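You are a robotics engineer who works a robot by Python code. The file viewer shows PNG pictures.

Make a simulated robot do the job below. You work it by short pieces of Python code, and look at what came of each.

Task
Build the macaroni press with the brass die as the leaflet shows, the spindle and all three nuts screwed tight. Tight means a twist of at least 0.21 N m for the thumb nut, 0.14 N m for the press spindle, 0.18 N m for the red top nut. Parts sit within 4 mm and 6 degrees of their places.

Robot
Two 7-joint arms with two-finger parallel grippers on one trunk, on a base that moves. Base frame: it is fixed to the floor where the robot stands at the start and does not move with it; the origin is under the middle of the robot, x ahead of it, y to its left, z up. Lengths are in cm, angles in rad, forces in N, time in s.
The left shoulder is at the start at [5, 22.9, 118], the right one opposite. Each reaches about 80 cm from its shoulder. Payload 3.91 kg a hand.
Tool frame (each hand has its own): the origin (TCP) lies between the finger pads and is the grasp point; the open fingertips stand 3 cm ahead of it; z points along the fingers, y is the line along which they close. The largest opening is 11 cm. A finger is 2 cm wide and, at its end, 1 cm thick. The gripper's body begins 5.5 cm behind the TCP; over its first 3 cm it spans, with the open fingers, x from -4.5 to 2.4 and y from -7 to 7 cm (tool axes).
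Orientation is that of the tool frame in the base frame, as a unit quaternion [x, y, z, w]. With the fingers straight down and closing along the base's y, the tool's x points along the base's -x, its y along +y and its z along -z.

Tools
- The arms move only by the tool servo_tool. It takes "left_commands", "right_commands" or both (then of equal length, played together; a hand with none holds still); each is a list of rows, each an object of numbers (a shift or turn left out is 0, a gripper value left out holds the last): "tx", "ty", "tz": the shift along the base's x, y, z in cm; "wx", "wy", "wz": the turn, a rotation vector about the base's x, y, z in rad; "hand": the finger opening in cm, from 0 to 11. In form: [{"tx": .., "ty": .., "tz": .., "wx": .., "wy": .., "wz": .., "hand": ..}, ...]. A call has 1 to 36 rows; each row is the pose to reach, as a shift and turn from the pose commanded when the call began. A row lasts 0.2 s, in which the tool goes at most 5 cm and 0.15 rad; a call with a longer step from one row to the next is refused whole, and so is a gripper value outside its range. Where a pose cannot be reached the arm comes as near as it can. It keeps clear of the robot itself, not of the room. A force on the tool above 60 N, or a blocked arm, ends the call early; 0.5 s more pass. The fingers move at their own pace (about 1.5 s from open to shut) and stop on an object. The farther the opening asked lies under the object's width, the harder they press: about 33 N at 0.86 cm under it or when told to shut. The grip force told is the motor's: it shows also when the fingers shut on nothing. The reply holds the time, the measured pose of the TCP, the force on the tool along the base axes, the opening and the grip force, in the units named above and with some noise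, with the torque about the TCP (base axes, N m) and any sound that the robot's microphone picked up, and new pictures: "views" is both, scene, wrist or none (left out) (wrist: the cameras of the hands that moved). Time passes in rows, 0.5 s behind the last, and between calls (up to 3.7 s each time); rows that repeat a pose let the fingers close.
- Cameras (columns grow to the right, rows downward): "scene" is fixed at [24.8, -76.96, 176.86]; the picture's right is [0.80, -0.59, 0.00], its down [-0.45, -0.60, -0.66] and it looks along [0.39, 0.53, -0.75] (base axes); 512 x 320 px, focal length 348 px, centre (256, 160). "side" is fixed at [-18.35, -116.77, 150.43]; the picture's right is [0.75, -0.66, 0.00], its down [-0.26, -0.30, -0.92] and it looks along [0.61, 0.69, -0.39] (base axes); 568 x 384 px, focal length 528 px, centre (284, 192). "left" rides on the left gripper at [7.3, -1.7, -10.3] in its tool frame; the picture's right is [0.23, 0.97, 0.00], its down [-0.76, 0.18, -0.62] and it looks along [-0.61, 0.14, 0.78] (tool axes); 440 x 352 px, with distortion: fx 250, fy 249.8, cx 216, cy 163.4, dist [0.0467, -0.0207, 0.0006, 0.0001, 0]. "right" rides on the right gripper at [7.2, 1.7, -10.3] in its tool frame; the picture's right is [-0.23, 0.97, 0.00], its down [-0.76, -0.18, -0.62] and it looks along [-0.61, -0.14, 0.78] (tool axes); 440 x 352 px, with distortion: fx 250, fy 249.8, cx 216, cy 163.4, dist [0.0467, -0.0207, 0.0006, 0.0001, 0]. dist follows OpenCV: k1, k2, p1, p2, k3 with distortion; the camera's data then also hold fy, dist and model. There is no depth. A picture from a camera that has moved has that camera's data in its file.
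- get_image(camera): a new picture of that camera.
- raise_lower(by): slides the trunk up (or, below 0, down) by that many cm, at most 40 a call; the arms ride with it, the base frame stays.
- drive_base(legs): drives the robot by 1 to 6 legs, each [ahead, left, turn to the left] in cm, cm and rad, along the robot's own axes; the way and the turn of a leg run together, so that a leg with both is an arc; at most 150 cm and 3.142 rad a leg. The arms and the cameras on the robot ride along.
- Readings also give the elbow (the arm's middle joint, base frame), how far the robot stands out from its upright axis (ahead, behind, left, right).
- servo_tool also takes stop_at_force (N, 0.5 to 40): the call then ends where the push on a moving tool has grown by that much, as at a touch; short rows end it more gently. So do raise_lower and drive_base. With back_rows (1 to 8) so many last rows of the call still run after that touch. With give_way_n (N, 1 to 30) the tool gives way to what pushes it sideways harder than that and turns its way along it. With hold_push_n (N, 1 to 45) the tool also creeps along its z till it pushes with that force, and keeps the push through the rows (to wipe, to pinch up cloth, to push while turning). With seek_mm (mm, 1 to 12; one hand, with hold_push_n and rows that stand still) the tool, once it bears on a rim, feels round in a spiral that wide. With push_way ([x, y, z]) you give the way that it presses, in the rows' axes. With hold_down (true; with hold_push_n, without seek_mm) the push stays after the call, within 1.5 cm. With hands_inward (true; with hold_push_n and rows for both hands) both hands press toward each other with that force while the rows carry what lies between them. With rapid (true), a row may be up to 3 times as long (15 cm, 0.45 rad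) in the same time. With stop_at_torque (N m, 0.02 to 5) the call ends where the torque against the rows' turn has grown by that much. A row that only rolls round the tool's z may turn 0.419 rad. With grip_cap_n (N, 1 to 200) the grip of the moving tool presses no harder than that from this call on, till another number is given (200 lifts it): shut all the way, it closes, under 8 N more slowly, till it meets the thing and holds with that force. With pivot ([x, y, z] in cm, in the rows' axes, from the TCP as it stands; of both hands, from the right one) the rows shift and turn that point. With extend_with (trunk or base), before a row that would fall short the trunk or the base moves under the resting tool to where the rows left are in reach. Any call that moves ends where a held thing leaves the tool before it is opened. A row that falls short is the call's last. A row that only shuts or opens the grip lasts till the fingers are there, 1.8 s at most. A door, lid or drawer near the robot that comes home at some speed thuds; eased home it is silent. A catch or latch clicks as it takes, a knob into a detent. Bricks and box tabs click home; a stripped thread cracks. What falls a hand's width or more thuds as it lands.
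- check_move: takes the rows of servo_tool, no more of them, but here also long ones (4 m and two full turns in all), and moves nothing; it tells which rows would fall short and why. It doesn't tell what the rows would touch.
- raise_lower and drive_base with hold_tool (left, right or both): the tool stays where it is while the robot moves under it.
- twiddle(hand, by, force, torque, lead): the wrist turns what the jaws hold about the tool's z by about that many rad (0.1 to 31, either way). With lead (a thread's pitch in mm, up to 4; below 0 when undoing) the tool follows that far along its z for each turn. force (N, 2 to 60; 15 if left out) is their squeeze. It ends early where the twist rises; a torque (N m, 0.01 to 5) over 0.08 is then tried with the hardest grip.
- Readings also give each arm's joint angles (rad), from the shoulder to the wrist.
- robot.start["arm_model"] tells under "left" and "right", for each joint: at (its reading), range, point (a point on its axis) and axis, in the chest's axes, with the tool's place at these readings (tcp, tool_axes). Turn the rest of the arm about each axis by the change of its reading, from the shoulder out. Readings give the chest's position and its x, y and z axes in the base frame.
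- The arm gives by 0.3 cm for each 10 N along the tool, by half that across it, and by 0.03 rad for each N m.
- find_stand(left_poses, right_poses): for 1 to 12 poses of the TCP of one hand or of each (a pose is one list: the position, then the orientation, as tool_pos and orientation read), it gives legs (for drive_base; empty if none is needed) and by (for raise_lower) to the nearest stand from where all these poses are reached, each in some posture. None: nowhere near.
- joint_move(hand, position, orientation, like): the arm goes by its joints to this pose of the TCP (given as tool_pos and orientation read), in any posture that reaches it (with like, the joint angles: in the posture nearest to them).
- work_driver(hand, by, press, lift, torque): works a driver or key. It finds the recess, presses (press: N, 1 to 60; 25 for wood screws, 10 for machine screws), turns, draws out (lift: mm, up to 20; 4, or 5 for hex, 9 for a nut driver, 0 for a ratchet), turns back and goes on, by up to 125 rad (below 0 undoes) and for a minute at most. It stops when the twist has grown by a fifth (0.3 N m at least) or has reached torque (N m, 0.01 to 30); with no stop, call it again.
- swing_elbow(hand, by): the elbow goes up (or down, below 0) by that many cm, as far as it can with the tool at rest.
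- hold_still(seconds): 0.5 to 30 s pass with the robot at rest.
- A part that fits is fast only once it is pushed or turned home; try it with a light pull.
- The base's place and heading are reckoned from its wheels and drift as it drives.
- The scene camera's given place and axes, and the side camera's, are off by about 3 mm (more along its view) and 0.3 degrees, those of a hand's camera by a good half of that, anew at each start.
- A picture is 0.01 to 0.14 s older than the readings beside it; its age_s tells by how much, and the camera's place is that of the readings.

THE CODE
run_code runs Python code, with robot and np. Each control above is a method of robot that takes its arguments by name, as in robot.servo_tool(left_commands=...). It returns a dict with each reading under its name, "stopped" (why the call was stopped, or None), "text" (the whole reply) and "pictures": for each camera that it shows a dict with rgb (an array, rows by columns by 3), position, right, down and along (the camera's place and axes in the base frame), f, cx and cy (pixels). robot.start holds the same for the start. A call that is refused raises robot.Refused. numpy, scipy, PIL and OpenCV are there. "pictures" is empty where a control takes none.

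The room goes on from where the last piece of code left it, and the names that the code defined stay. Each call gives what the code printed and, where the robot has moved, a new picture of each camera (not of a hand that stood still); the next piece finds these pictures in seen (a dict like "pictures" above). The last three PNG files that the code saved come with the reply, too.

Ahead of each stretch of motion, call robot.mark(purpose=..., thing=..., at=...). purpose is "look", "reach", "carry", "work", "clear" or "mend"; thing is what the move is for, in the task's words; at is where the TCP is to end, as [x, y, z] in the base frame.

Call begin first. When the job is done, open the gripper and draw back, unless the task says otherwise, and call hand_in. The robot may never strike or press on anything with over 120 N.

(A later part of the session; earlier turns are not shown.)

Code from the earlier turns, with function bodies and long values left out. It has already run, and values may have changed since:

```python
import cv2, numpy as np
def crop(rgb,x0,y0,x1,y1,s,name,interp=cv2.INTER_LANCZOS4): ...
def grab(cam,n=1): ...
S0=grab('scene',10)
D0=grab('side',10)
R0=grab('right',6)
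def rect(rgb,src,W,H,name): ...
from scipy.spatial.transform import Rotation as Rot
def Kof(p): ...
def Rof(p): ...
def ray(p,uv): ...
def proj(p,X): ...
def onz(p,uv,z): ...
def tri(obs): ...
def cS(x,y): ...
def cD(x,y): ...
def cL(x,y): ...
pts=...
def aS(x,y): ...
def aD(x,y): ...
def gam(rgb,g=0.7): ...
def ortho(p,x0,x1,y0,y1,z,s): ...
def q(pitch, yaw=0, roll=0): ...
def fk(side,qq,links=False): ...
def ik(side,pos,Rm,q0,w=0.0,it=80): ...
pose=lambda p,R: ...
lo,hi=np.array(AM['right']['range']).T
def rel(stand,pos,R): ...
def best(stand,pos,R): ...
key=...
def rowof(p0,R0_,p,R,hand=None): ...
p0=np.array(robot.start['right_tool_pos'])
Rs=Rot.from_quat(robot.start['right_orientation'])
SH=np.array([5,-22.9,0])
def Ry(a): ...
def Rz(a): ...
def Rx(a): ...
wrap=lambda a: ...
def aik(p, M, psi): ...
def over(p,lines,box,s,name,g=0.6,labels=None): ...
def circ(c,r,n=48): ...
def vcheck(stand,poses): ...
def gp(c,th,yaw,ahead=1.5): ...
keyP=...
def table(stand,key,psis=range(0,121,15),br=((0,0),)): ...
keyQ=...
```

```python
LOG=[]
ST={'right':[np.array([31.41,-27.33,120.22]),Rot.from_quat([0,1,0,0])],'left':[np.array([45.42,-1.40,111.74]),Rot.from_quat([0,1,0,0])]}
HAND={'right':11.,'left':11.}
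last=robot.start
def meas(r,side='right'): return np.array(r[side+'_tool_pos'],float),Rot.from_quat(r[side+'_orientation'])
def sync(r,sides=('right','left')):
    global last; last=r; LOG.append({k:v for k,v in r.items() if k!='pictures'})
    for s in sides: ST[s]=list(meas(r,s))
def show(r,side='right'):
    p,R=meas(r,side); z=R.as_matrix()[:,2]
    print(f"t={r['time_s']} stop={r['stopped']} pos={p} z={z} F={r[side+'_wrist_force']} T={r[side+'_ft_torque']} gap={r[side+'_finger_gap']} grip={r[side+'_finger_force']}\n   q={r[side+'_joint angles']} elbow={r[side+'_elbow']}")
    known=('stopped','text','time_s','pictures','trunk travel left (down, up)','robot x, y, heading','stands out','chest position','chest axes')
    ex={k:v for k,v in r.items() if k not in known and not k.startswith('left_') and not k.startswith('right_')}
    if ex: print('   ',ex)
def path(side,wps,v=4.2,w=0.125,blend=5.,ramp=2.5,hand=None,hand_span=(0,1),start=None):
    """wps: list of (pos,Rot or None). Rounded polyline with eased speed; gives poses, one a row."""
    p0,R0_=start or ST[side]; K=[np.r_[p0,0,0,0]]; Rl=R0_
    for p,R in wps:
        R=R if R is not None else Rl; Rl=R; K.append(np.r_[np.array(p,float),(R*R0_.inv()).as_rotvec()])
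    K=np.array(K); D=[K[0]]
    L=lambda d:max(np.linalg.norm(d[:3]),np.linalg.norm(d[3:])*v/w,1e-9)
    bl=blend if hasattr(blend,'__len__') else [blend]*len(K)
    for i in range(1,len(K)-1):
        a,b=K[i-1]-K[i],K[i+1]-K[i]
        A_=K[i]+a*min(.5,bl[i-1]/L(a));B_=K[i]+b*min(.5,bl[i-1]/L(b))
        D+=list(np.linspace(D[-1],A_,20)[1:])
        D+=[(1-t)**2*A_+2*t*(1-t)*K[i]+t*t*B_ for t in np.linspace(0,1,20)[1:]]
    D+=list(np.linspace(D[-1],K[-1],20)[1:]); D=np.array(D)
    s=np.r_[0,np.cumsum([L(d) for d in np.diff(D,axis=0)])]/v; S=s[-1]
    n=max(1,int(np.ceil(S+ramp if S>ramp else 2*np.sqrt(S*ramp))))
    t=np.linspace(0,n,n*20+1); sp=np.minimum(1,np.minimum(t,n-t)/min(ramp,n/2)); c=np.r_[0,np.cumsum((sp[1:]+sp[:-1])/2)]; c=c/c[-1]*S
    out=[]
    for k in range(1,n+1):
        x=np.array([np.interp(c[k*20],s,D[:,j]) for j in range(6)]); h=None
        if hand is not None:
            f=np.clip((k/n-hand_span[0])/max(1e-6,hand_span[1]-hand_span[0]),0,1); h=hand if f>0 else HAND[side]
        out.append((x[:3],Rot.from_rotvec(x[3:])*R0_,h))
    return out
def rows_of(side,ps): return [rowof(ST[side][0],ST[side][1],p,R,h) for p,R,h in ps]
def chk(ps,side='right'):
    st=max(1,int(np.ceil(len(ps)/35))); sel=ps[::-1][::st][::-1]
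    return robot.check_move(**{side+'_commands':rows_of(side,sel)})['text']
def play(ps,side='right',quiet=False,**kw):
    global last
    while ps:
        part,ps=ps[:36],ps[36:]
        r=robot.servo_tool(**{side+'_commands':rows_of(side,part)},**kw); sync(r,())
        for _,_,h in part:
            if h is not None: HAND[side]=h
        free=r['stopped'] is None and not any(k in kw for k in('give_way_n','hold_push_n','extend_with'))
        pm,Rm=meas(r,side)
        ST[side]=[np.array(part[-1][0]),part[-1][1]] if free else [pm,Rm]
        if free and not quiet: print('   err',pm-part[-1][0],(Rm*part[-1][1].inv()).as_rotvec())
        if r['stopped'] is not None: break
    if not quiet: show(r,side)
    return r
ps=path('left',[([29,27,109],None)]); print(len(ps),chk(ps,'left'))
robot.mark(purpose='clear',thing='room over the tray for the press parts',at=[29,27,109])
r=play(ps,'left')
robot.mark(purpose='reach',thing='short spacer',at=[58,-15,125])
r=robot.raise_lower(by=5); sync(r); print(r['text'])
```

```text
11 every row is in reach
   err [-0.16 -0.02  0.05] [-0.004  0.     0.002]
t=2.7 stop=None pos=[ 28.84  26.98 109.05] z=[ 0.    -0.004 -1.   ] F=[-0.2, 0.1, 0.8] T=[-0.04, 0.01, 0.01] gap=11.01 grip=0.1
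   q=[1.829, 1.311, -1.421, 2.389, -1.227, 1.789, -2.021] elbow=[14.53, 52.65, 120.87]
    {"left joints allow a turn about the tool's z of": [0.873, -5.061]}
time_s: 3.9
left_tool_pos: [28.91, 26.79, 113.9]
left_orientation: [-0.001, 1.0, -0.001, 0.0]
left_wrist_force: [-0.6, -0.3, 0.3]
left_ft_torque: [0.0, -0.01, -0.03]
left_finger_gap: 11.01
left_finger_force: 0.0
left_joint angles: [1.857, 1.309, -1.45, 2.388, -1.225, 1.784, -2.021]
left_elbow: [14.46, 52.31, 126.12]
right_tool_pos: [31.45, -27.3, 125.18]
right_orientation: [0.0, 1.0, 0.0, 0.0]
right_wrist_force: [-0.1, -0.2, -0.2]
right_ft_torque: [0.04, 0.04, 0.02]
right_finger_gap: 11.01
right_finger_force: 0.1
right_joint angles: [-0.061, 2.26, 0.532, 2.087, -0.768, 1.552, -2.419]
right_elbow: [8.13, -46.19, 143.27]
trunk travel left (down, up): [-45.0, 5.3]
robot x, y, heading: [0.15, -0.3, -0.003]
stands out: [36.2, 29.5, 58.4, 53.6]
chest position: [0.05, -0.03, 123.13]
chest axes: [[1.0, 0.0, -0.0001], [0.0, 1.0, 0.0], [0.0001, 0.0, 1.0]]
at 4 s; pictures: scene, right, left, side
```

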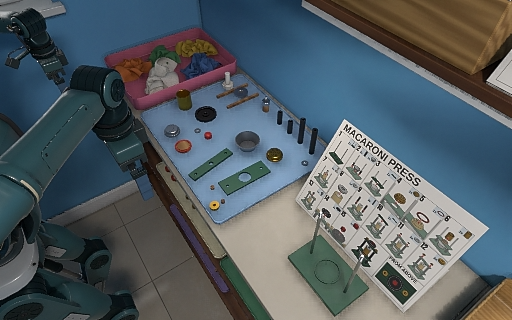

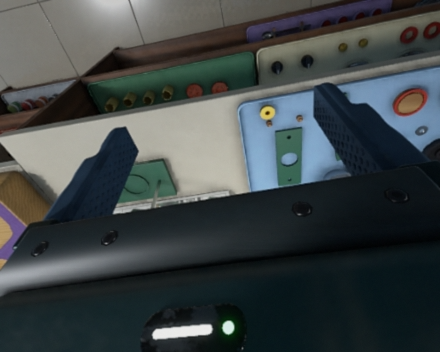

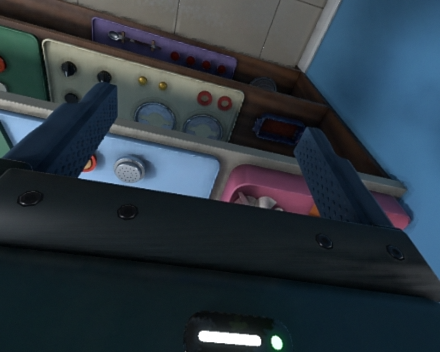

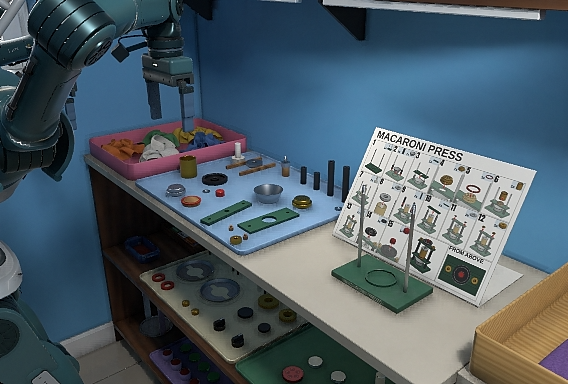

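```python
S1=grab('scene',4); D1=grab('side',4); R1=grab('right',4); L1=grab('left',4)
print('baseboard foot',onz(S0,[[570/5,140+318/5],[330/5,140+432/5]],0), onz(D0,[[200/3,1060/3],[340/3,1020/3]],0))
d=ray(S0,[604/3,80/3]); print(tri([(S0,[604/3,80/3]),(D0,[563/2.8,320/2.8])]))
crop(gam(S1['rgb']),0,0,256,230,4,'a.png'); crop(gam(D1['rgb']),0,0,230,384,3,'b.png')
```

```text
baseboard foot [[26.579 71.076  0.   ]
 [-1.797 72.349  0.   ]] [[31.001 76.989  0.   ]
 [49.538 72.066  0.   ]]
(array([98.019, 66.198, 93.591]), [array([-0., -0.]), array([0., 0.])])
at 4 s; pictures: a.png, b.png
```

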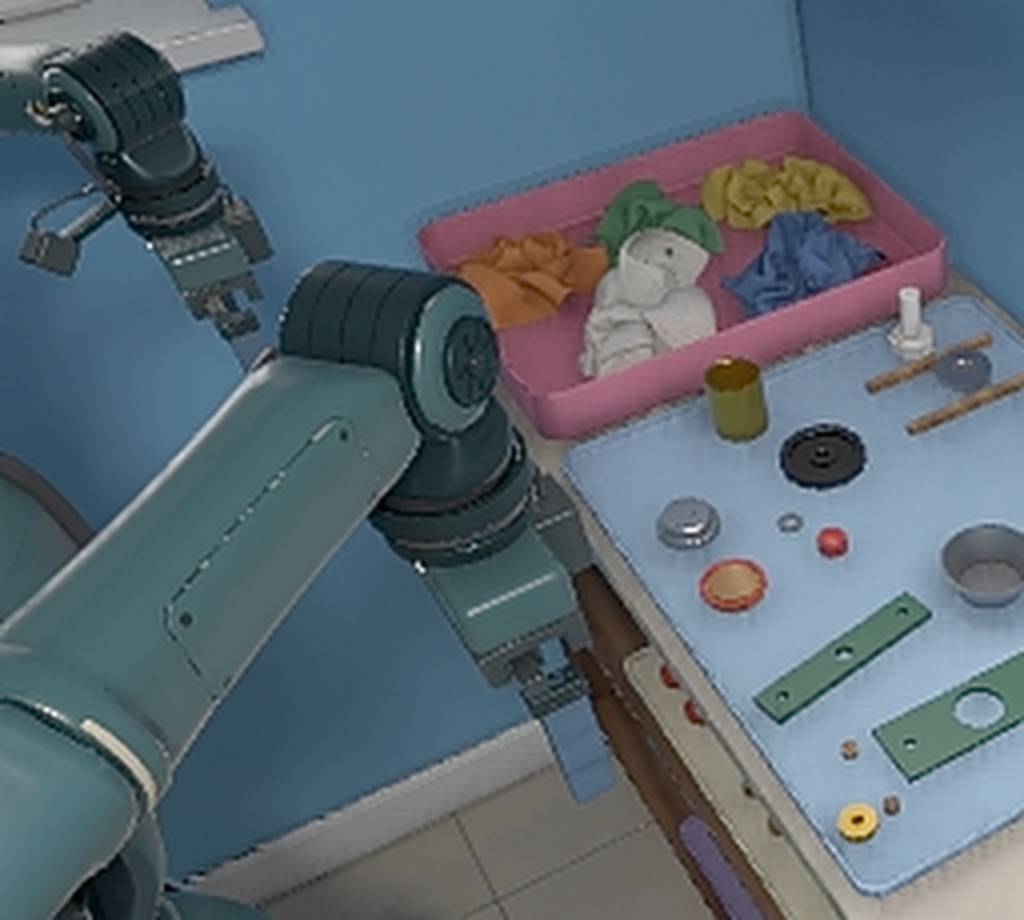

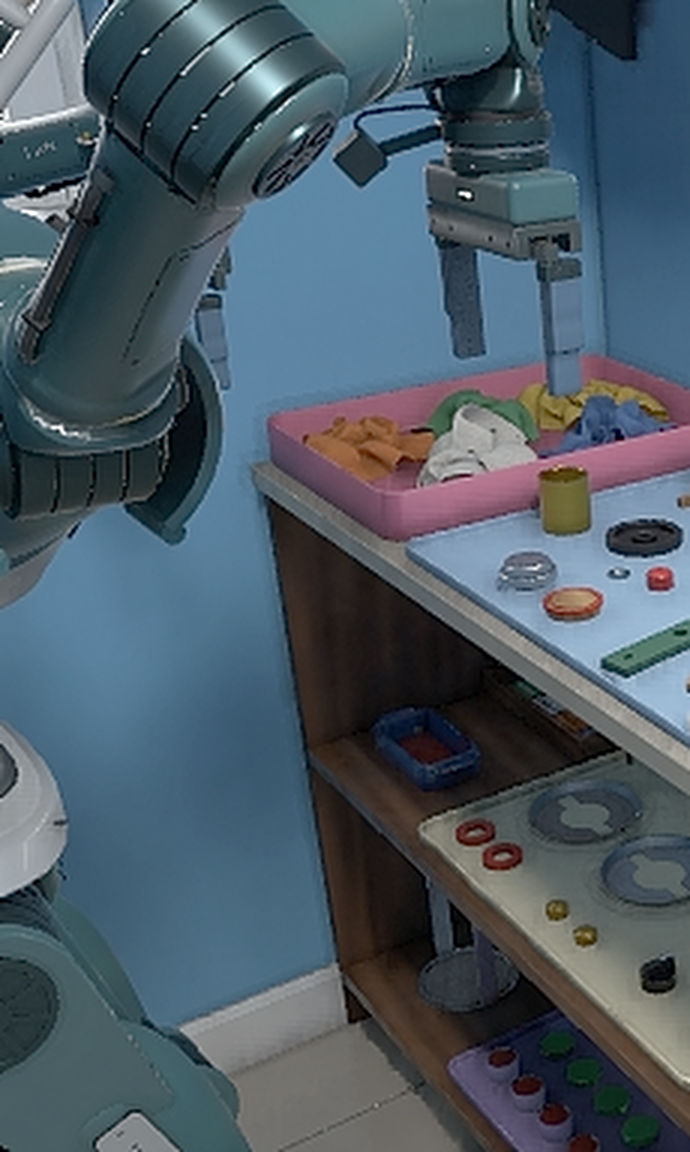

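```python
robot.mark(purpose='clear',thing='left elbow away from the wall',at=[29,27,114])
r=robot.swing_elbow(hand='left',by=15); sync(r,()); show(r,'left'); print(r['stands out'])
if r['stands out'][2]<55.5:
    robot.mark(purpose='reach',thing='short spacer',at=[58,-16,125])
    r=robot.drive_base(legs=[[26,9.5,0.035]]); sync(r); print(r['text'])
```

```text
t=5.8 stop=None pos=[ 28.97  26.91 114.12] z=[ 0.  0. -1.] F=[-0.1, 0.3, -0.4] T=[0.02, 0.01, 0.01] gap=11.01 grip=0.0
   q=[2.836, 1.148, -2.536, 2.388, -1.103, 1.456, -2.162] elbow=[10.94, 50.65, 135.87]
    {'left hand out of reach, approached as far as the arm can': 'row 1'}
[36.2, 29.5, 57.7, 53.7]
at 6 s; pictures: scene, side
```

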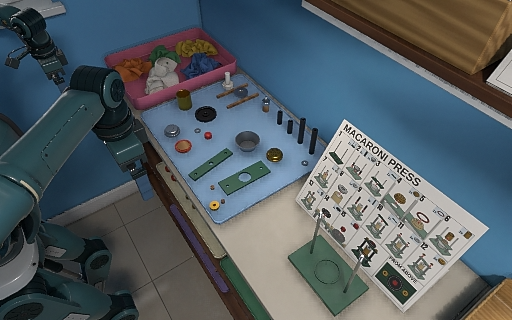

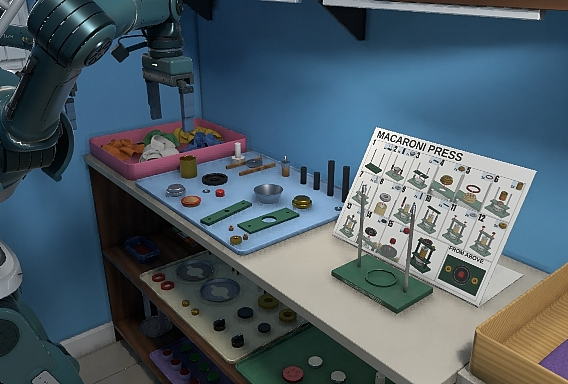

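```python
Sm=np.diag([1.,-1,1])
CAM={'right':(np.array([7.2,1.7,-10.3]),np.array([[-0.227,0.974,0],[-0.7614,-0.1775,-0.6235],[-0.607,-0.1415,0.782]])),'left':(np.array([7.3,-1.7,-10.3]),np.array([[0.227,0.974,0],[-0.7614,0.1775,-0.6235],[-0.607,0.1415,0.782]]))}
def vcam(side,p,R):
    M=R.as_matrix(); c,A=CAM[side]; A=A@M.T
    return dict(position=np.array(p)+M@c,right=A[0],down=A[1],along=A[2],f=250.,fy=249.8,cx=216.,cy=163.4,dist=R0['dist'])
qc=np.array(last['left_joint angles'])
for roll in (0,60,90,120,180,-90):
  for th in (35,):
    p=np.array([36,38,104.]);R=q(th,10,roll)
    for psi in (25,):
        for si,wi,qq,el in aik(Sm@(p-[0,0,123]),Sm@R.as_matrix()@Sm,psi):
            if si==0 and wi==0:
                pw=Rot.from_euler('z',2,degrees=True).apply(p)+[26,9.5,0]
                c=vcam('left',pw,Rot.from_euler('z',2,degrees=True)*R)
                print(roll,th,qq.round(2),(Sm@el+[0,0,123]).round(0),'cam',c['position'].round(0),'nut?',proj(c,[69.5,32,87]).round(0),proj(c,[88,28,87]).round(0),proj(c,[77,0,87]).round(0))
```

```text
0 35 [-0.    0.49  0.46  2.45 -2.56  1.93 -2.92] [ 7. 38. 96.] cam [ 49.  45. 108.] nut? [  6. -73.] [18. 53.] [1129.  619.]
60 35 [-0.    0.49  0.46  2.45 -2.56  1.93  2.32] [ 7. 38. 96.] cam [ 50.  52. 109.] nut? [ 85. 135.] [158. 174.] [  8. 245.]
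90 35 [-0.    0.49  0.46  2.45 -2.56  1.93  1.79] [ 7. 38. 96.] cam [ 52.  54. 111.] nut? [150. 176.] [228. 183.] [142. 283.]
120 35 [-0.    0.49  0.46  2.45 -2.56  1.93  1.27] [ 7. 38. 96.] cam [ 55.  55. 114.] nut? [216. 188.] [299. 164.] [260. 286.]
180 35 [-0.    0.49  0.46  2.45 -2.56  1.93  0.22] [ 7. 38. 96.] cam [ 60.  50. 117.] nut? [347. 134.] [434.  10.] [555. 174.]
-90 35 [-0.    0.49  0.46  2.45 -2.56  1.93 -1.35] [ 7. 38. 96.] cam [ 58.  41. 113.] nut? [ 364. -208.] [ 192. -212.] [  554058. -1663519.]
at 6 s; pictures: none, as the robot has not moved
```

```python
def jpath(side,qa,qb,chest=None,n=9):
    cp=np.array(last['chest position']) if chest is None else chest; CA=np.array(last['chest axes']).T
    for t in np.linspace(0,1,n):
        T,A,P_,X=fk(side,np.array(qa)*(1-t)+np.array(qb)*t,True)
        print('  tcp',(CA@T+cp).round(0),'z',(CA@A[:,2]).round(2),'x',(CA@A[:,0]).round(2),'wrist',(CA@P_[5]+cp).round(0),'elbow',(CA@P_[3]+cp).round(0))
qL=[0.0,0.35,0.25,2.15,-2.0,0.9,-2.2]
jpath('left',qc,qL)
```

```text
tcp [ 29.  27. 114.] z [-0.  0. -1.] x [-1.  0.  0.] wrist [ 29.  27. 133.] elbow [ 11.  51. 136.]
  tcp [ 32.  22. 114.] z [ 0.1  -0.01 -1.  ] x [-0.98  0.18 -0.1 ] wrist [ 30.  22. 133.] elbow [ 16.  49. 136.]
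  tcp [ 34.  16. 113.] z [ 0.15 -0.14 -0.98] x [-0.92  0.35 -0.2 ] wrist [ 31.  18. 132.] elbow [ 22.  47. 133.]
  tcp [ 35.   8. 113.] z [ 0.16 -0.38 -0.91] x [-0.84  0.43 -0.32] wrist [ 32.  15. 131.] elbow [ 27.  45. 128.]
  tcp [ 35.   2. 116.] z [ 0.13 -0.64 -0.75] x [-0.81  0.36 -0.45] wrist [ 32.  14. 130.] elbow [ 29.  43. 120.]
  tcp [ 37.  -0. 119.] z [ 0.16 -0.85 -0.5 ] x [-0.84  0.14 -0.52] wrist [ 34.  16. 129.] elbow [ 28.  40. 112.]
  tcp [ 42.   3. 121.] z [ 0.32 -0.92 -0.22] x [-0.87 -0.19 -0.45] wrist [ 36.  20. 125.] elbow [ 24.  38. 104.]
  tcp [ 47.  12. 117.] z [ 0.59 -0.81 -0.06] x [-0.79 -0.56 -0.26] wrist [ 36.  27. 119.] elbow [17. 36. 98.]
  tcp [ 49.  25. 108.] z [ 0.85 -0.51 -0.11] x [-0.52 -0.85 -0.06] wrist [ 32.  35. 110.] elbow [ 7. 34. 94.]
at 6 s; pictures: none, as the robot has not moved
```

```python
res=[]
rng=np.random.default_rng(1)
def cost(qb):
    Ts=[fk('left',qc*(1-t)+qb*t,True) for t in np.linspace(0,1,7)]
    P=np.array([t[0] for t in Ts]); T,A,P_,X=Ts[-1]
    c=np.linalg.norm(np.diff(P,axis=0),axis=1).sum()+3*np.abs(qb-qc).sum()
    pen=max(0,P_[3][1]-42)+max(0,-17-T[2])+max(0,36-T[1])+max(0,T[1]-42)+max(0,T[0]-45)+max(0,-16-P_[5][2])+max(0,P_[5][2]-12)+max(0,20-T[0])+20*np.maximum(0,qb-hi+.15).sum()+20*np.maximum(0,lo+.15-qb).sum()
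    return c+10*pen
from scipy.optimize import minimize
for s in ([0,0.45,0.4,2.3,-2.5,1.6,-2.3],[0.6,0.6,-0.3,2.0,-2.2,1.5,-2.2],[1.5,0.6,-1.2,2.0,-1.5,1.5,-2.2]):
    o=minimize(cost,s,method='Powell',options=dict(maxfev=700)); print(o.fun,o.x.round(2)); jpath('left',qc,o.x,n=5); res.append(o)
```

```text
67.05436389391407 [ 0.21  0.65  0.23  2.3  -2.5   1.76 -2.16]
  tcp [ 29.  27. 114.] z [-0.  0. -1.] x [-1.  0.  0.] wrist [ 29.  27. 133.] elbow [ 11.  51. 136.]
  tcp [ 35.  21. 114.] z [ 0.26  0.07 -0.96] x [-0.92  0.33 -0.23] wrist [ 30.  20. 132.] elbow [ 20.  48. 133.]
  tcp [ 40.  14. 116.] z [ 0.48 -0.17 -0.86] x [-0.78  0.36 -0.51] wrist [ 30.  18. 132.] elbow [ 26.  46. 123.]
  tcp [ 45.  18. 116.] z [ 0.65 -0.29 -0.7 ] x [-0.75 -0.08 -0.66] wrist [ 32.  23. 130.] elbow [ 24.  44. 110.]
  tcp [ 44.  36. 108.] z [ 0.68  0.05 -0.74] x [-0.54 -0.65 -0.53] wrist [ 31.  35. 122.] elbow [ 12.  42. 100.]
118.27178404204994 [ 0.66  1.04 -0.31  2.12 -2.2   1.86 -2.16]
  tcp [ 29.  27. 114.] z [-0.  0. -1.] x [-1.  0.  0.] wrist [ 29.  27. 133.] elbow [ 11.  51. 136.]
  tcp [ 35.  25. 114.] z [ 0.18  0.08 -0.98] x [-0.97  0.17 -0.16] wrist [ 31.  23. 133.] elbow [ 17.  50. 133.]
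  tcp [ 40.  24. 114.] z [ 0.34  0.04 -0.94] x [-0.93  0.18 -0.33] wrist [ 33.  23. 132.] elbow [ 21.  49. 126.]
  tcp [ 44.  26. 114.] z [ 0.45  0.03 -0.89] x [-0.89 -0.02 -0.45] wrist [ 35.  26. 131.] elbow [ 21.  49. 119.]
  tcp [ 45.  36. 111.] z [ 0.45  0.15 -0.88] x [-0.8  -0.36 -0.48] wrist [ 36.  33. 127.] elbow [ 17.  49. 111.]
120.68921937710738 [ 2.46  1.32 -2.18  2.29 -1.5   1.86 -2.16]
  tcp [ 29.  27. 114.] z [-0.  0. -1.] x [-1.  0.  0.] wrist [ 29.  27. 133.] elbow [ 11.  51. 136.]
  tcp [ 30.  29. 114.] z [ 0.02  0.08 -1.  ] x [-1.    0.   -0.02] wrist [ 30.  27. 133.] elbow [ 11.  51. 134.]
  tcp [ 31.  31. 114.] z [ 0.04  0.16 -0.99] x [-1.   -0.01 -0.04] wrist [ 30.  28. 133.] elbow [ 12.  52. 133.]
  tcp [ 32.  33. 114.] z [ 0.05  0.24 -0.97] x [-1.   -0.04 -0.06] wrist [ 31.  29. 132.] elbow [ 12.  52. 131.]
  tcp [ 32.  36. 114.] z [ 0.05  0.32 -0.95] x [-0.99 -0.09 -0.08] wrist [ 31.  30. 132.] elbow [ 12.  52. 130.]
at 6 s; pictures: none, as the robot has not moved
```

```python
def pose_of(side,qq):
    T,A=fk(side,qq); cp=np.array(last['chest position']); CA=np.array(last['chest axes']).T
    return CA@T+cp,Rot.from_matrix(CA@A)
def jmove(side,p,R,like):
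    r=robot.joint_move(hand=side,position=[float(a) for a in p],orientation=[float(a) for a in R.as_quat()],like=[float(a) for a in like])
    sync(r,()); pm,Rm=meas(r,side); ST[side]=[np.array(p,float),R] if r['stopped'] is None else [pm,Rm]
    print('   err',pm-p,(Rm*R.inv()).as_rotvec()); show(r,side); return r
qL=np.array([0.21,0.63,0.23,2.3,-2.5,1.72,-2.16]); p,R=pose_of('left',qL)
robot.mark(purpose='clear',thing='left arm to rest, away from the wall and the tray',at=list(p))
r=jmove('left',p,R,qL); print(r['stands out'])
if r['stands out'][2]<52:
    robot.mark(purpose='reach',thing='short spacer',at=[58,-16,125])
    r=robot.drive_base(legs=[[26,10.5,0.035]]); sync(r); print(r['text'])
```

```text
err [-0.09   0.082  0.032] [-0.001  0.     0.002]
t=11.5 stop=None pos=[ 44.19  35.36 108.44] z=[ 0.704  0.018 -0.71 ] F=[1.0, 0.1, 0.7] T=[0.0, -0.01, 0.02] gap=11.01 grip=0.1
   q=[0.094, 1.325, -0.016, 2.302, -2.243, 1.223, -1.644] elbow=[7.74, 53.11, 115.55]
[50.0, 29.5, 60.0, 53.6]
at 12 s; pictures: scene, left, side
```

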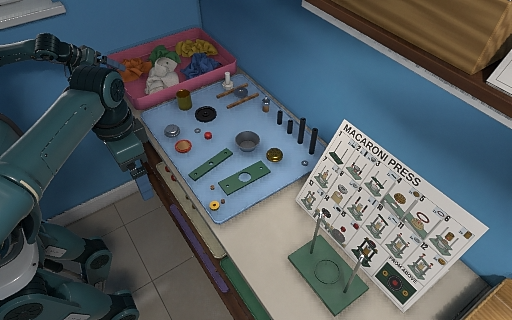

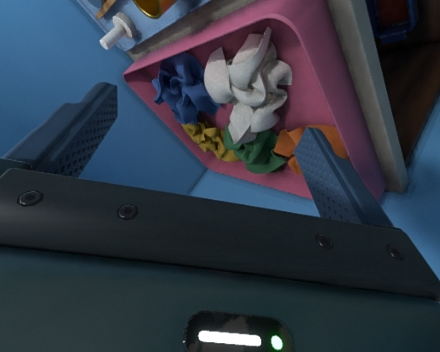

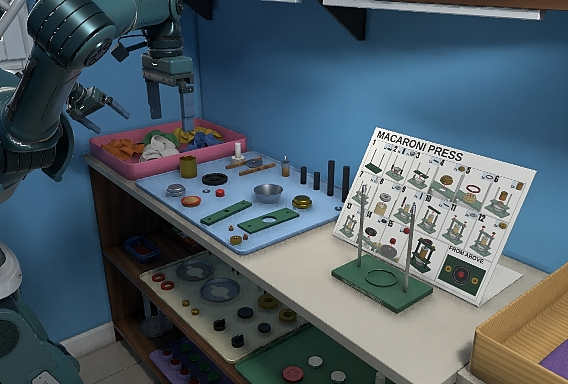

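```python
L2=grab('left',4); crop(gam(L2['rgb']),60,0,260,110,6,'a.png')
p,R=meas(last,'left')
for psi in (20,30,40): print([(o[2].round(2),(Sm@o[3]+[0,0,123]).round(0)) for o in aik(Sm@(p-[0,0,123.1]),Sm@R.as_matrix()@Sm,psi) if o[0]==0 and o[1]==0])
robot.mark(purpose='clear',thing='left elbow away from the wall',at=list(p))
r=robot.swing_elbow(hand='left',by=-16); sync(r,()); show(r,'left'); print(r['stands out'])
if r['stands out'][2]<53:
    robot.mark(purpose='reach',thing='short spacer',at=[58,-16,125])
    r=robot.drive_base(legs=[[26,10.5,0.035]]); sync(r); print(r['text'])
```

```text
[(array([ 0.26,  0.47,  0.29,  2.3 , -2.6 ,  1.82, -2.31]), array([14., 37., 97.]))]
[(array([ 0.22,  0.62,  0.24,  2.3 , -2.51,  1.73, -2.17]), array([12., 41., 99.]))]
[(array([ 0.17,  0.77,  0.19,  2.3 , -2.43,  1.63, -2.04]), array([ 11.,  45., 102.]))]
t=13.0 stop=None pos=[ 44.2   35.32 108.4 ] z=[ 0.705  0.015 -0.709] F=[-0.8, -0.1, -1.3] T=[0.0, 0.02, -0.02] gap=11.01 grip=0.0
   q=[0.216, 0.637, 0.227, 2.302, -2.494, 1.724, -2.152] elbow=[12.03, 41.75, 99.24]
[50.0, 29.5, 48.6, 53.6]
time_s: 19.0
left_tool_pos: [61.24, 43.89, 108.44]
left_orientation: [-0.342, 0.859, -0.121, 0.361]
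left_wrist_force: [0.5, 0.2, -0.4]
left_ft_torque: [-0.04, -0.02, 0.0]
left_finger_gap: 11.01
left_finger_force: 0.1
left_joint angles: [0.218, 0.641, 0.222, 2.3, -2.498, 1.724, -2.149]
left_elbow: [28.75, 49.69, 99.45]
right_tool_pos: [50.01, -18.88, 125.15]
right_orientation: [-0.014, 1.0, 0.0, 0.0]
right_wrist_force: [0.1, -0.5, -1.3]
right_ft_torque: [-0.02, 0.0, -0.05]
right_finger_gap: 11.01
right_finger_force: 0.0
right_joint angles: [-0.061, 2.26, 0.532, 2.086, -0.766, 1.552, -2.419]
right_elbow: [27.01, -38.67, 143.4]
trunk travel left (down, up): [-45.0, 5.3]
robot x, y, heading: [17.79, 7.68, 0.033]
stands out: [50.0, 29.5, 48.7, 53.6]
chest position: [17.9, 7.48, 123.08]
chest axes: [[0.9996, 0.0273, 0.0], [-0.0273, 0.9996, 0.0], [0.0, 0.0, 1.0]]
stops so far: 1
stopped in leg 1: the robot was blocked (the scanner: something stands in the base's way); the commanded pose is now the measured one
at 19 s; pictures: scene, right, left, side, a.png
```

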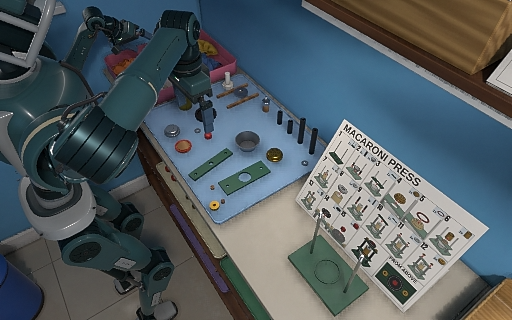

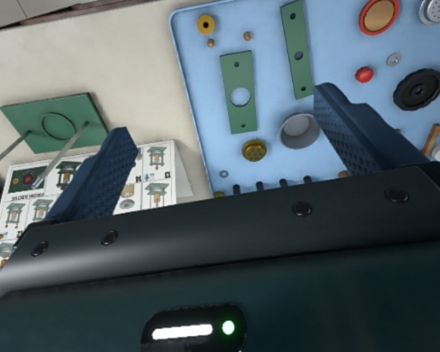

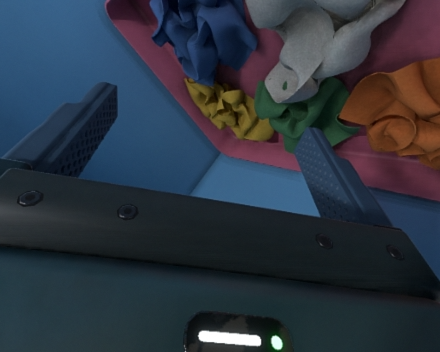

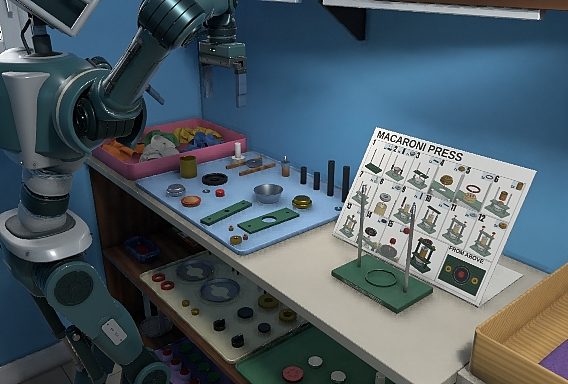

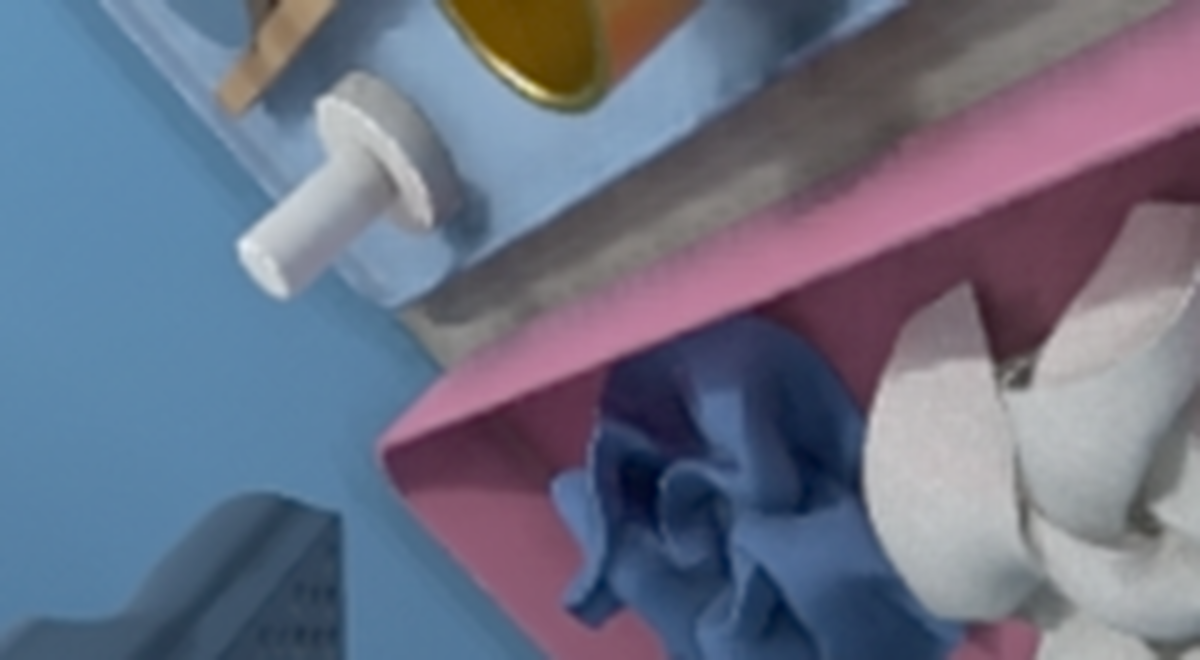

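```python
R2=grab('right',8); S2=grab('scene',4); D2=grab('side',4)
crop(R2['rgb'],160,0,440,210,5,'a.png'); crop(R2['rgb'],0,80,215,240,6,'b.png'); crop(R2['rgb'],195,130,330,205,10,'c.png')
print(R2['position'],onz(R2,[219,195],87.5),onz(R2,[223.5,174],86.3),onz(R2,[206,24],87.7))
```

```text
[ 42.9 -17.6 135.6] [ 91.317 -26.704  87.5  ] [ 85.135 -24.281  86.3  ] [ 50.485 -20.905  87.7  ]
at 19 s; pictures: a.png, b.png, c.png
```

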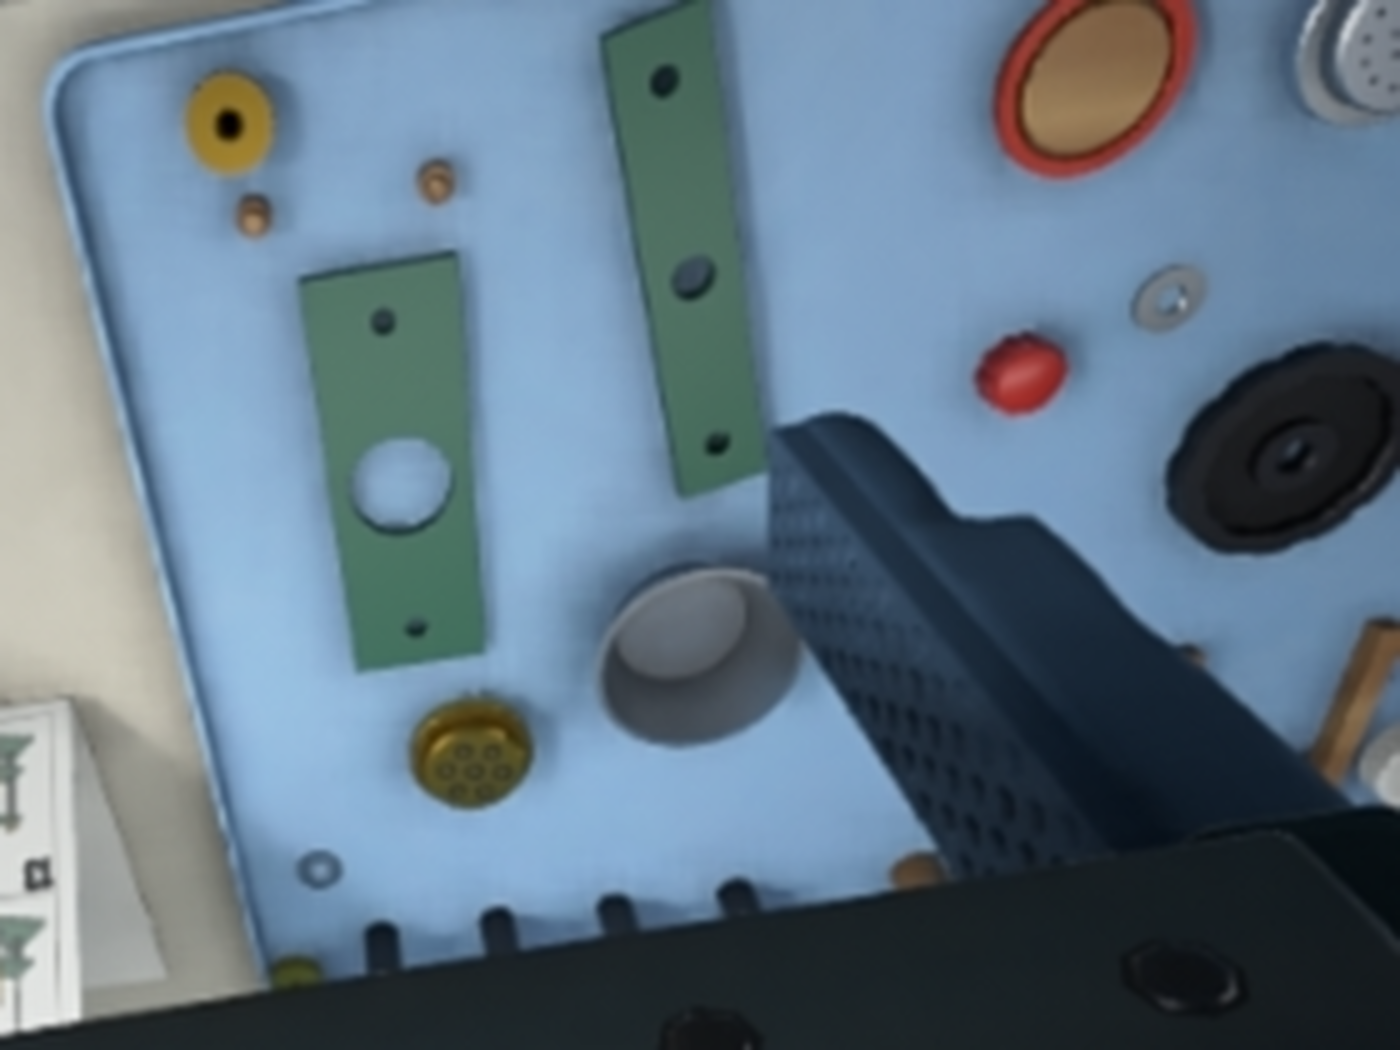

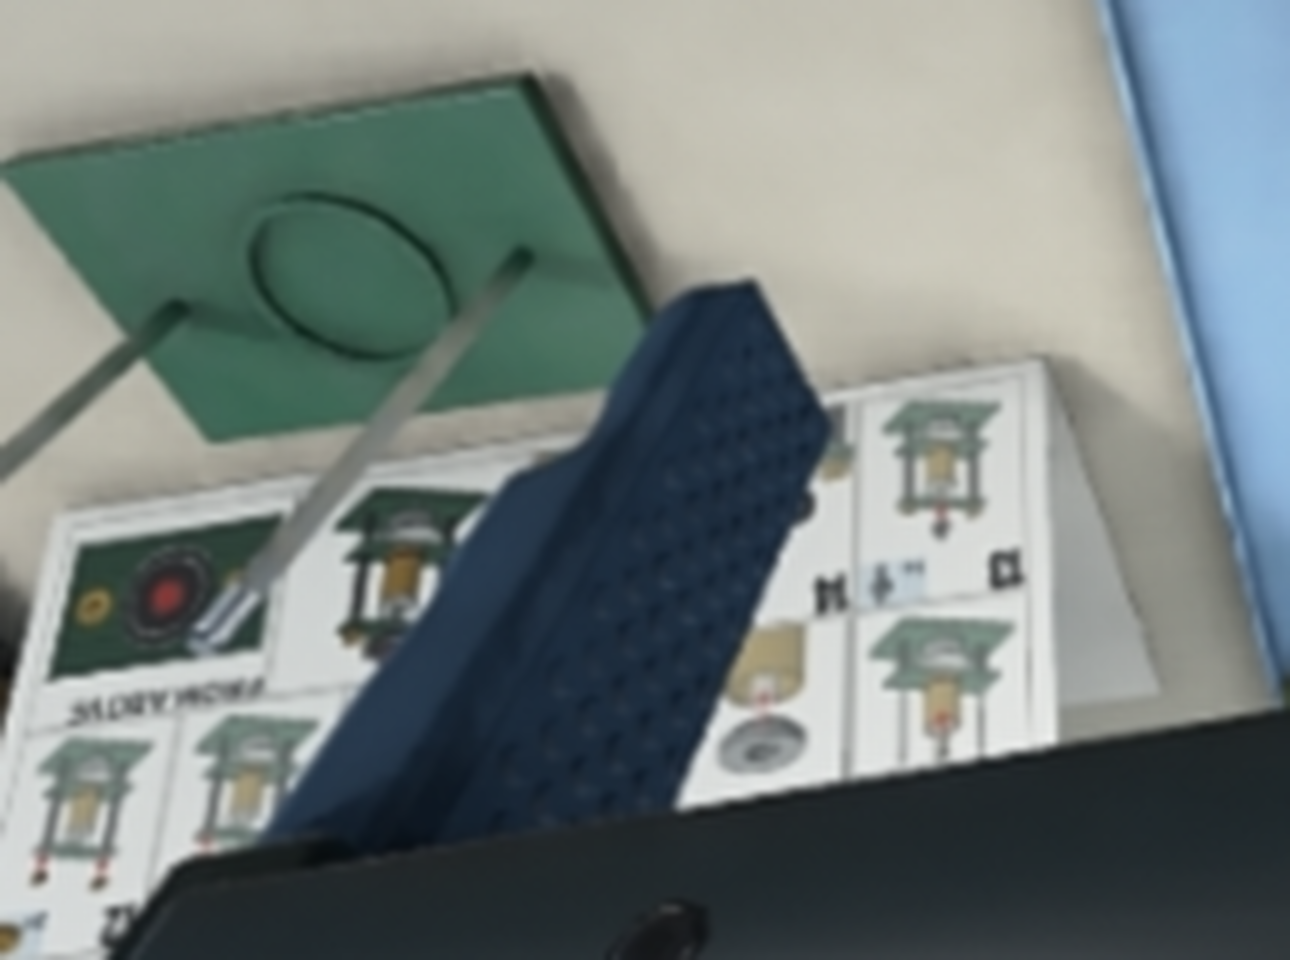

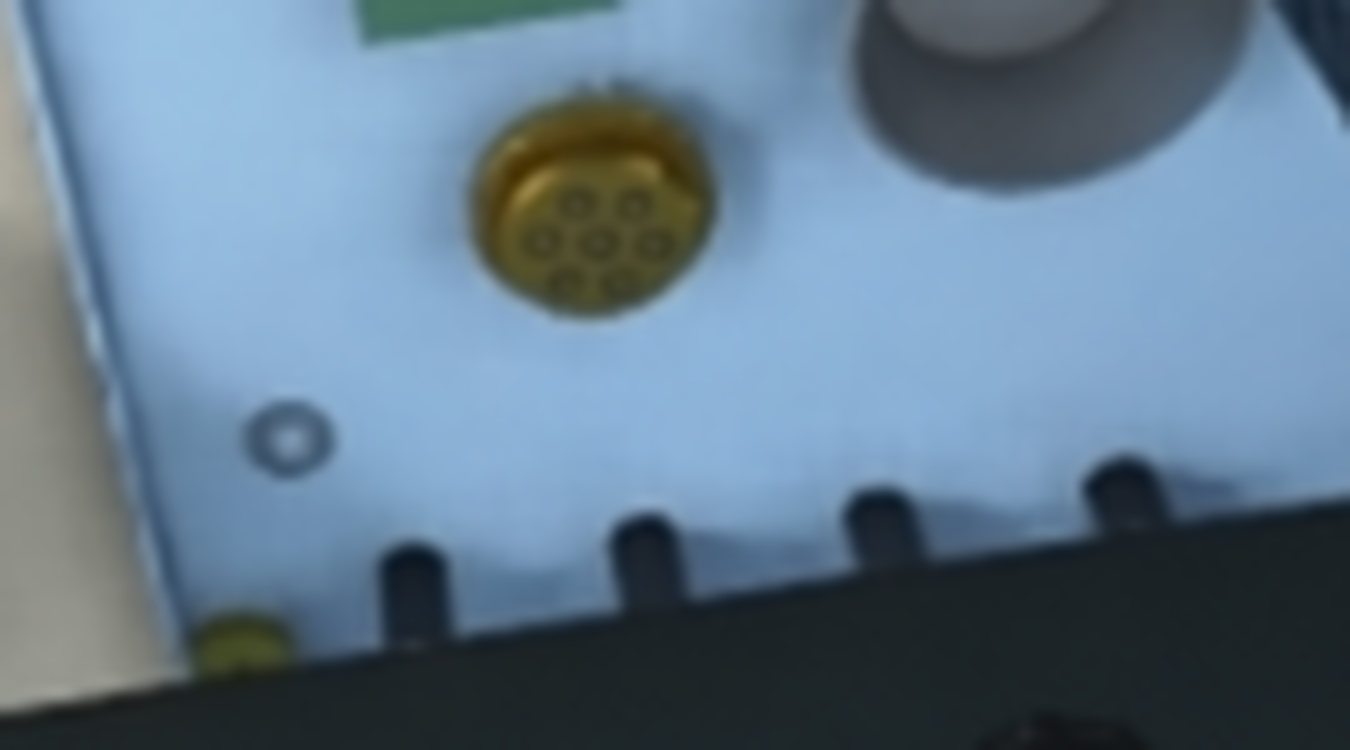

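```python
STAND=(17.85,7.55,1.7,123.05)
table(STAND,{k:keyQ[k] for k in ['s1','s2','l2','A_hi','A_lo','B_hi','B_lo','bowl','bowl2','plate','plate2','plate3','die','ctr','seal','barrel']},br=((0,0),(0,1)))
def z5(x,y,x0=160,y0=0,s=5): return np.array([x0+(x+.5)/s-.5,y0+(y+.5)/s-.5])
for k,uv in {'nut1':z5(229,123),'pl h1':z5(383,321),'pl h2':z5(402,484),'pl h3':z5(416,628),'bar h1':z5(664,80),'bar h2':z5(693,276),'bar h3':z5(717,443),'wash1':z5(1169,298),'wash2':z5(320,869),'die':z5(475,771),'rodLbase':z5(523,256,0,80,6),'rodRbase':z5(178,308,0,80,6),'ring':z5(350,277,0,80,6),'rodLtop':z5(195,645,0,80,6)}.items():
    X,_=tri(pts[k]); print(k,X,'R2 on z',onz(R2,uv,X[2])-X,'joint',*tri(pts[k]+[(R2,uv)]))
```

```text
(17.85, 7.55, 1.7, 123.05) sh [ 24. -15. 123.] psi: [0, 15, 30, 45, 60, 75, 90, 105, 120]
s1      s0+ j5  0.1 0.2 0.4 0.5 0.7 0.7 0.7 0.4 | s0- 0.1 j7  j7  j7  0.1 0.2 0.3 0.4 0.4
s2      s0+ j5  0.2 0.3 0.5 0.6 0.8 0.8 0.7 0.4 | s0- 0.3 0.1 j7  j7  j7  j7  0.1 0.2 0.2
l2      s0+ 0.1 0.3 0.5 0.6 0.8 0.9 0.9 0.7 0.4 | s0- 0.4 0.3 0.2 0.1 j7  j7  j7  j7  j7 
A_hi    s0+ 0.1 0.2 0.3 0.5 0.7 0.1 j1  j1  j1  | s0- 0.1 j7  j7  0.1 0.2 0.1 j1  j1  j1 
A_lo    s0+ 0.1 0.2 0.3 0.4 0.4 0.5 0.5 0.4 j1  | s0- 0.3 0.1 j7  j7  0.1 0.3 0.6 0.4 j1 
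B_hi    s0+ 0.1 0.3 0.5 0.6 0.8 0.1 j1  j1  j1  | s0- 0.2 0.1 j7  j7  j7  j7  j1  j1  j1 
B_lo    s0+ 0.2 0.3 0.5 0.6 0.7 0.9 0.9 0.9 1.0 | s0- 0.5 0.3 0.2 0.1 j7  j7  j7  0.1 0.1
bowl    s0+ j5  j5  j5  0.2 0.3 0.5 0.6 0.6 0.3 | s0- 0.3 0.3 0.4 0.4 0.4 0.3 0.1 j7  j7 
bowl2   s0+ 0.1 0.3 0.5 0.6 0.8 0.9 0.7 0.5 j3  | s0- 0.3 0.4 0.5 0.6 0.8 0.9 0.7 0.5 j3 
plate   s0+ j5  j5  j5  j5  j5  0.1 0.1 j5  j5  | s0- j7  0.2 0.3 0.3 0.3 0.3 0.3 0.3 0.1
plate2  s0+ 0.3 0.2 0.1 j5  j5  j5  0.2 0.3 j3  | s0- 0.3 0.2 0.1 0.1 j6  0.1 0.2 0.3 j3 
plate3  s0+ 0.6 0.4 0.2 j5  j5  j5  0.1 0.3 0.3 | s0- 0.6 0.5 0.4 0.3 0.3 0.3 0.4 0.4 0.3
die     s0+ 0.1 0.3 0.4 0.6 0.7 0.8 0.9 0.7 0.3 | s0- 0.5 0.4 0.2 0.1 j7  j7  0.1 0.2 0.3
ctr     s0+ 0.2 0.4 0.6 0.7 0.9 0.7 0.5 j1  j1  | s0- 0.5 0.4 0.3 0.2 0.1 j7  j7  j1  j1 
seal    s0+ 0.3 0.4 0.5 0.5 0.5 0.5 0.5 0.5 0.2 | s0- 0.3 0.4 0.4 0.2 0.1 j7  j7  0.1 0.2
barrel  s0+ j5  0.2 0.3 0.3 0.4 0.4 0.4 0.3 0.3 | s0- j2  0.2 j7  j7  j7  0.1 0.2 0.3 0.3
nut1 [ 50.301 -20.979  87.77 ] R2 on z [ 0.181 -0.026  0.   ] joint [ 50.348 -20.979  87.753] [array([ 0.5, -0. ]), array([-0.1, -0.5]), array([1.1, 0.4]), array([-0.7, -0.2]), array([-0., -1.])]
pl h1 [ 57.966 -16.668  86.945] R2 on z [ 0.139 -0.207  0.   ] joint [ 57.96  -16.754  87.018] [array([ 0.6, -0.1]), array([ 0. , -0.5]), array([-0.5, -0.6]), array([ 0.5, -0.8])]
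pl h2 [ 64.555 -16.866  86.726] R2 on z [ 0.154 -0.203  0.   ] joint [ 64.542 -16.952  86.805] [array([ 0.4, -0.1]), array([-0.2, -0.2]), array([-0.5,  0.2]), array([ 0.5, -0.7])]
pl h3 [ 70.97  -17.38   87.118] R2 on z [ 0.304 -0.026  0.   ] joint [ 71.045 -17.38   87.13 ] [array([0.5, 0.2]), array([ 0. , -0.7]), array([ 0.4, -0.1]), array([-0. , -0.9])]
bar h1 [52.027 -6.616 87.293] R2 on z [0.264 0.008 0.   ] joint [52.111 -6.593 87.259] [array([0.8, 0.1]), array([-0.2, -0.3]), array([0.5, 0. ]), array([ 0. , -1.3])]
bar h2 [58.555 -5.593 87.281] R2 on z [ 0.202 -0.027  0.   ] joint [58.616 -5.59  87.268] [array([0.6, 0.2]), array([-0.1, -0.5]), array([ 0.4, -0.1]), array([ 0.2, -0.9])]
bar h3 [65.113 -4.602 87.309] R2 on z [ 0.196 -0.064  0.   ] joint [65.164 -4.618 87.312] [array([0.6, 0.3]), array([-0.1, -0.6]), array([ 0.3, -0. ]), array([ 0.3, -0.7])]
wash1 [63.281 11.818 86.448] R2 on z [ 0.23  -0.081  0.   ] joint [63.356 11.819 86.424] [array([0.6, 0.2]), array([-0. , -0.4]), array([ 0.3, -0.1]), array([ 0.6, -1. ])]
wash2 [ 85.123 -23.69   85.957] R2 on z [ 0.107 -0.574 -0.   ] joint [ 84.755 -24.095  86.384] [array([0.2, 0.4]), array([ 0.1, -0.5]), array([ 0.3, -0.4])]
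die [ 78.379 -15.348  88.294] R2 on z [ 0.342 -0.385  0.   ] joint [ 78.226 -15.654  88.609] [array([0.5, 0.1]), array([ 0. , -0.6]), array([ 0.3, -0.9])]
rodLbase [ 63.442 -50.334  87.425] R2 on z [0.277 0.002 0.   ] joint [ 63.57  -50.295  87.386] [array([ 0.3, -0.3]), array([ 0.2, -0.1]), array([-0.1, -0.7])]
rodRbase [ 63.036 -63.46   87.238] R2 on z [ 0.316 -0.338  0.   ] joint [ 63.079 -63.508  87.363] [array([ 0.3, -0.1]), array([ 0.4, -0.5]), array([ 0., -1.])]
ring [ 63.098 -56.86   87.627] R2 on z [0.125 0.21  0.   ] joint [ 63.23  -56.779  87.49 ] [array([ 0. , -0.3]), array([0.1, 0.2]), array([-0.2, -0.2])]
rodLtop [ 63.919 -49.847 107.289] R2 on z [-0.08  -0.854  0.   ] joint [ 63.571 -50.136 107.65 ] [array([0.1, 0.8]), array([-0. , -0.8]), array([ 0.9, -0.1])]
at 19 s; pictures: none, as the robot has not moved
```

```python
def curstand():
    cp=last['chest position']; ax=np.array(last['chest axes']).T
    return (cp[0],cp[1],np.degrees(np.arctan2(ax[1,0],ax[0,0])),cp[2])
print(last['chest axes'],curstand(), pose_of('right',last['right_joint angles'])[0],last['right_tool_pos'])
```

```text
[[0.9996, 0.0273, 0.0], [-0.0273, 0.9996, 0.0], [0.0, 0.0, 1.0]] (17.9, 7.48, np.float64(1.5644118203896131), 123.08) [ 50.024 -18.99  125.315] [50.01, -18.88, 125.15]
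at 19 s; pictures: none, as the robot has not moved
```

```python
def post(p,R,psi,br=(0,0)):
    pr,M=rel(curstand(),p,R)
    for si,wi,qq,el in aik(pr,M,psi):
        if (si,wi)==br: return qq
def psiof(qq):
    T,A,P_,X=fk('right',qq,True); u=P_[5]-SH; u/=np.linalg.norm(u); e=P_[3]-SH
    dn=np.array([0,0,-1.])+u*u[2]; dn/=np.linalg.norm(dn); return np.degrees(np.arctan2(e@np.cross(dn,u),e@dn))
p1=np.array([79,-12,106.]);R1_=q(42,15,180)
q1=post(p1,R1_,65);print(q1); jpath('right',last['right_joint angles'],q1)
c=vcam('right',p1,R1_); print(proj(c,[[91.2,-8.6,91.1],[91.4,-2.4,91.1],[94,-27,87]]))
```

```text
[ 1.055  0.758 -0.947  1.699 -2.291  1.218  0.555]
  tcp [ 50. -19. 125.] z [-0.  0. -1.] x [-1.   -0.03  0.  ] wrist [ 50. -19. 144.] elbow [ 27. -38. 143.]
  tcp [ 53. -25. 125.] z [ 0.16  0.08 -0.98] x [-0.87  0.48 -0.11] wrist [ 50. -27. 143.] elbow [ 25. -42. 139.]
  tcp [ 56. -30. 122.] z [ 0.28  0.12 -0.95] x [-0.55  0.84 -0.06] wrist [ 51. -33. 140.] elbow [ 24. -45. 133.]
  tcp [ 59. -34. 118.] z [ 0.37  0.15 -0.92] x [-0.16  0.98  0.1 ] wrist [ 52. -36. 136.] elbow [ 25. -46. 127.]
  tcp [ 63. -34. 114.] z [ 0.43  0.17 -0.89] x [0.2  0.94 0.28] wrist [ 55. -37. 131.] elbow [ 27. -46. 122.]
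  tcp [ 67. -32. 110.] z [ 0.47  0.18 -0.86] x [0.46 0.78 0.42] wrist [ 58. -35. 126.] elbow [ 31. -45. 117.]
  tcp [ 71. -27. 107.] z [ 0.51  0.18 -0.84] x [0.64 0.58 0.51] wrist [ 62. -31. 123.] elbow [ 35. -43. 114.]
  tcp [ 76. -20. 105.] z [ 0.57  0.18 -0.8 ] x [0.72 0.37 0.59] wrist [ 65. -24. 121.] elbow [ 40. -39. 113.]
  tcp [ 79. -12. 106.] z [ 0.65  0.17 -0.74] x [0.72 0.19 0.67] wrist [ 67. -15. 120.] elbow [ 45. -35. 112.]
[[215.847  53.397]
 [163.392  50.7  ]
 [379.56   47.657]]
at 19 s; pictures: none, as the robot has not moved
```

```python
robot.mark(purpose='reach',thing='short spacer',at=[90.2,-8.9,90.7])
r=jmove('right',p1,R1_,q1); print(psiof(r['right_joint angles']))
V1=grab('right',6); crop(gam(V1['rgb'],0.8),0,0,440,230,3.4,'a.png')
```

```text
err [ 0.03 -0.04  0.07] [ 0.003  0.003 -0.001]
t=22.9 stop=None pos=[ 79.03 -12.04 106.07] z=[ 0.644  0.175 -0.745] F=[-0.3, -0.8, 0.9] T=[0.0, 0.01, -0.01] gap=11.01 grip=0.1
   q=[1.049, 0.752, -0.929, 1.695, -2.292, 1.229, 0.543] elbow=[45.23, -34.55, 112.0]
    {'stops so far': 1}
64.1770936463034
at 23 s; pictures: scene, right, side, a.png
```

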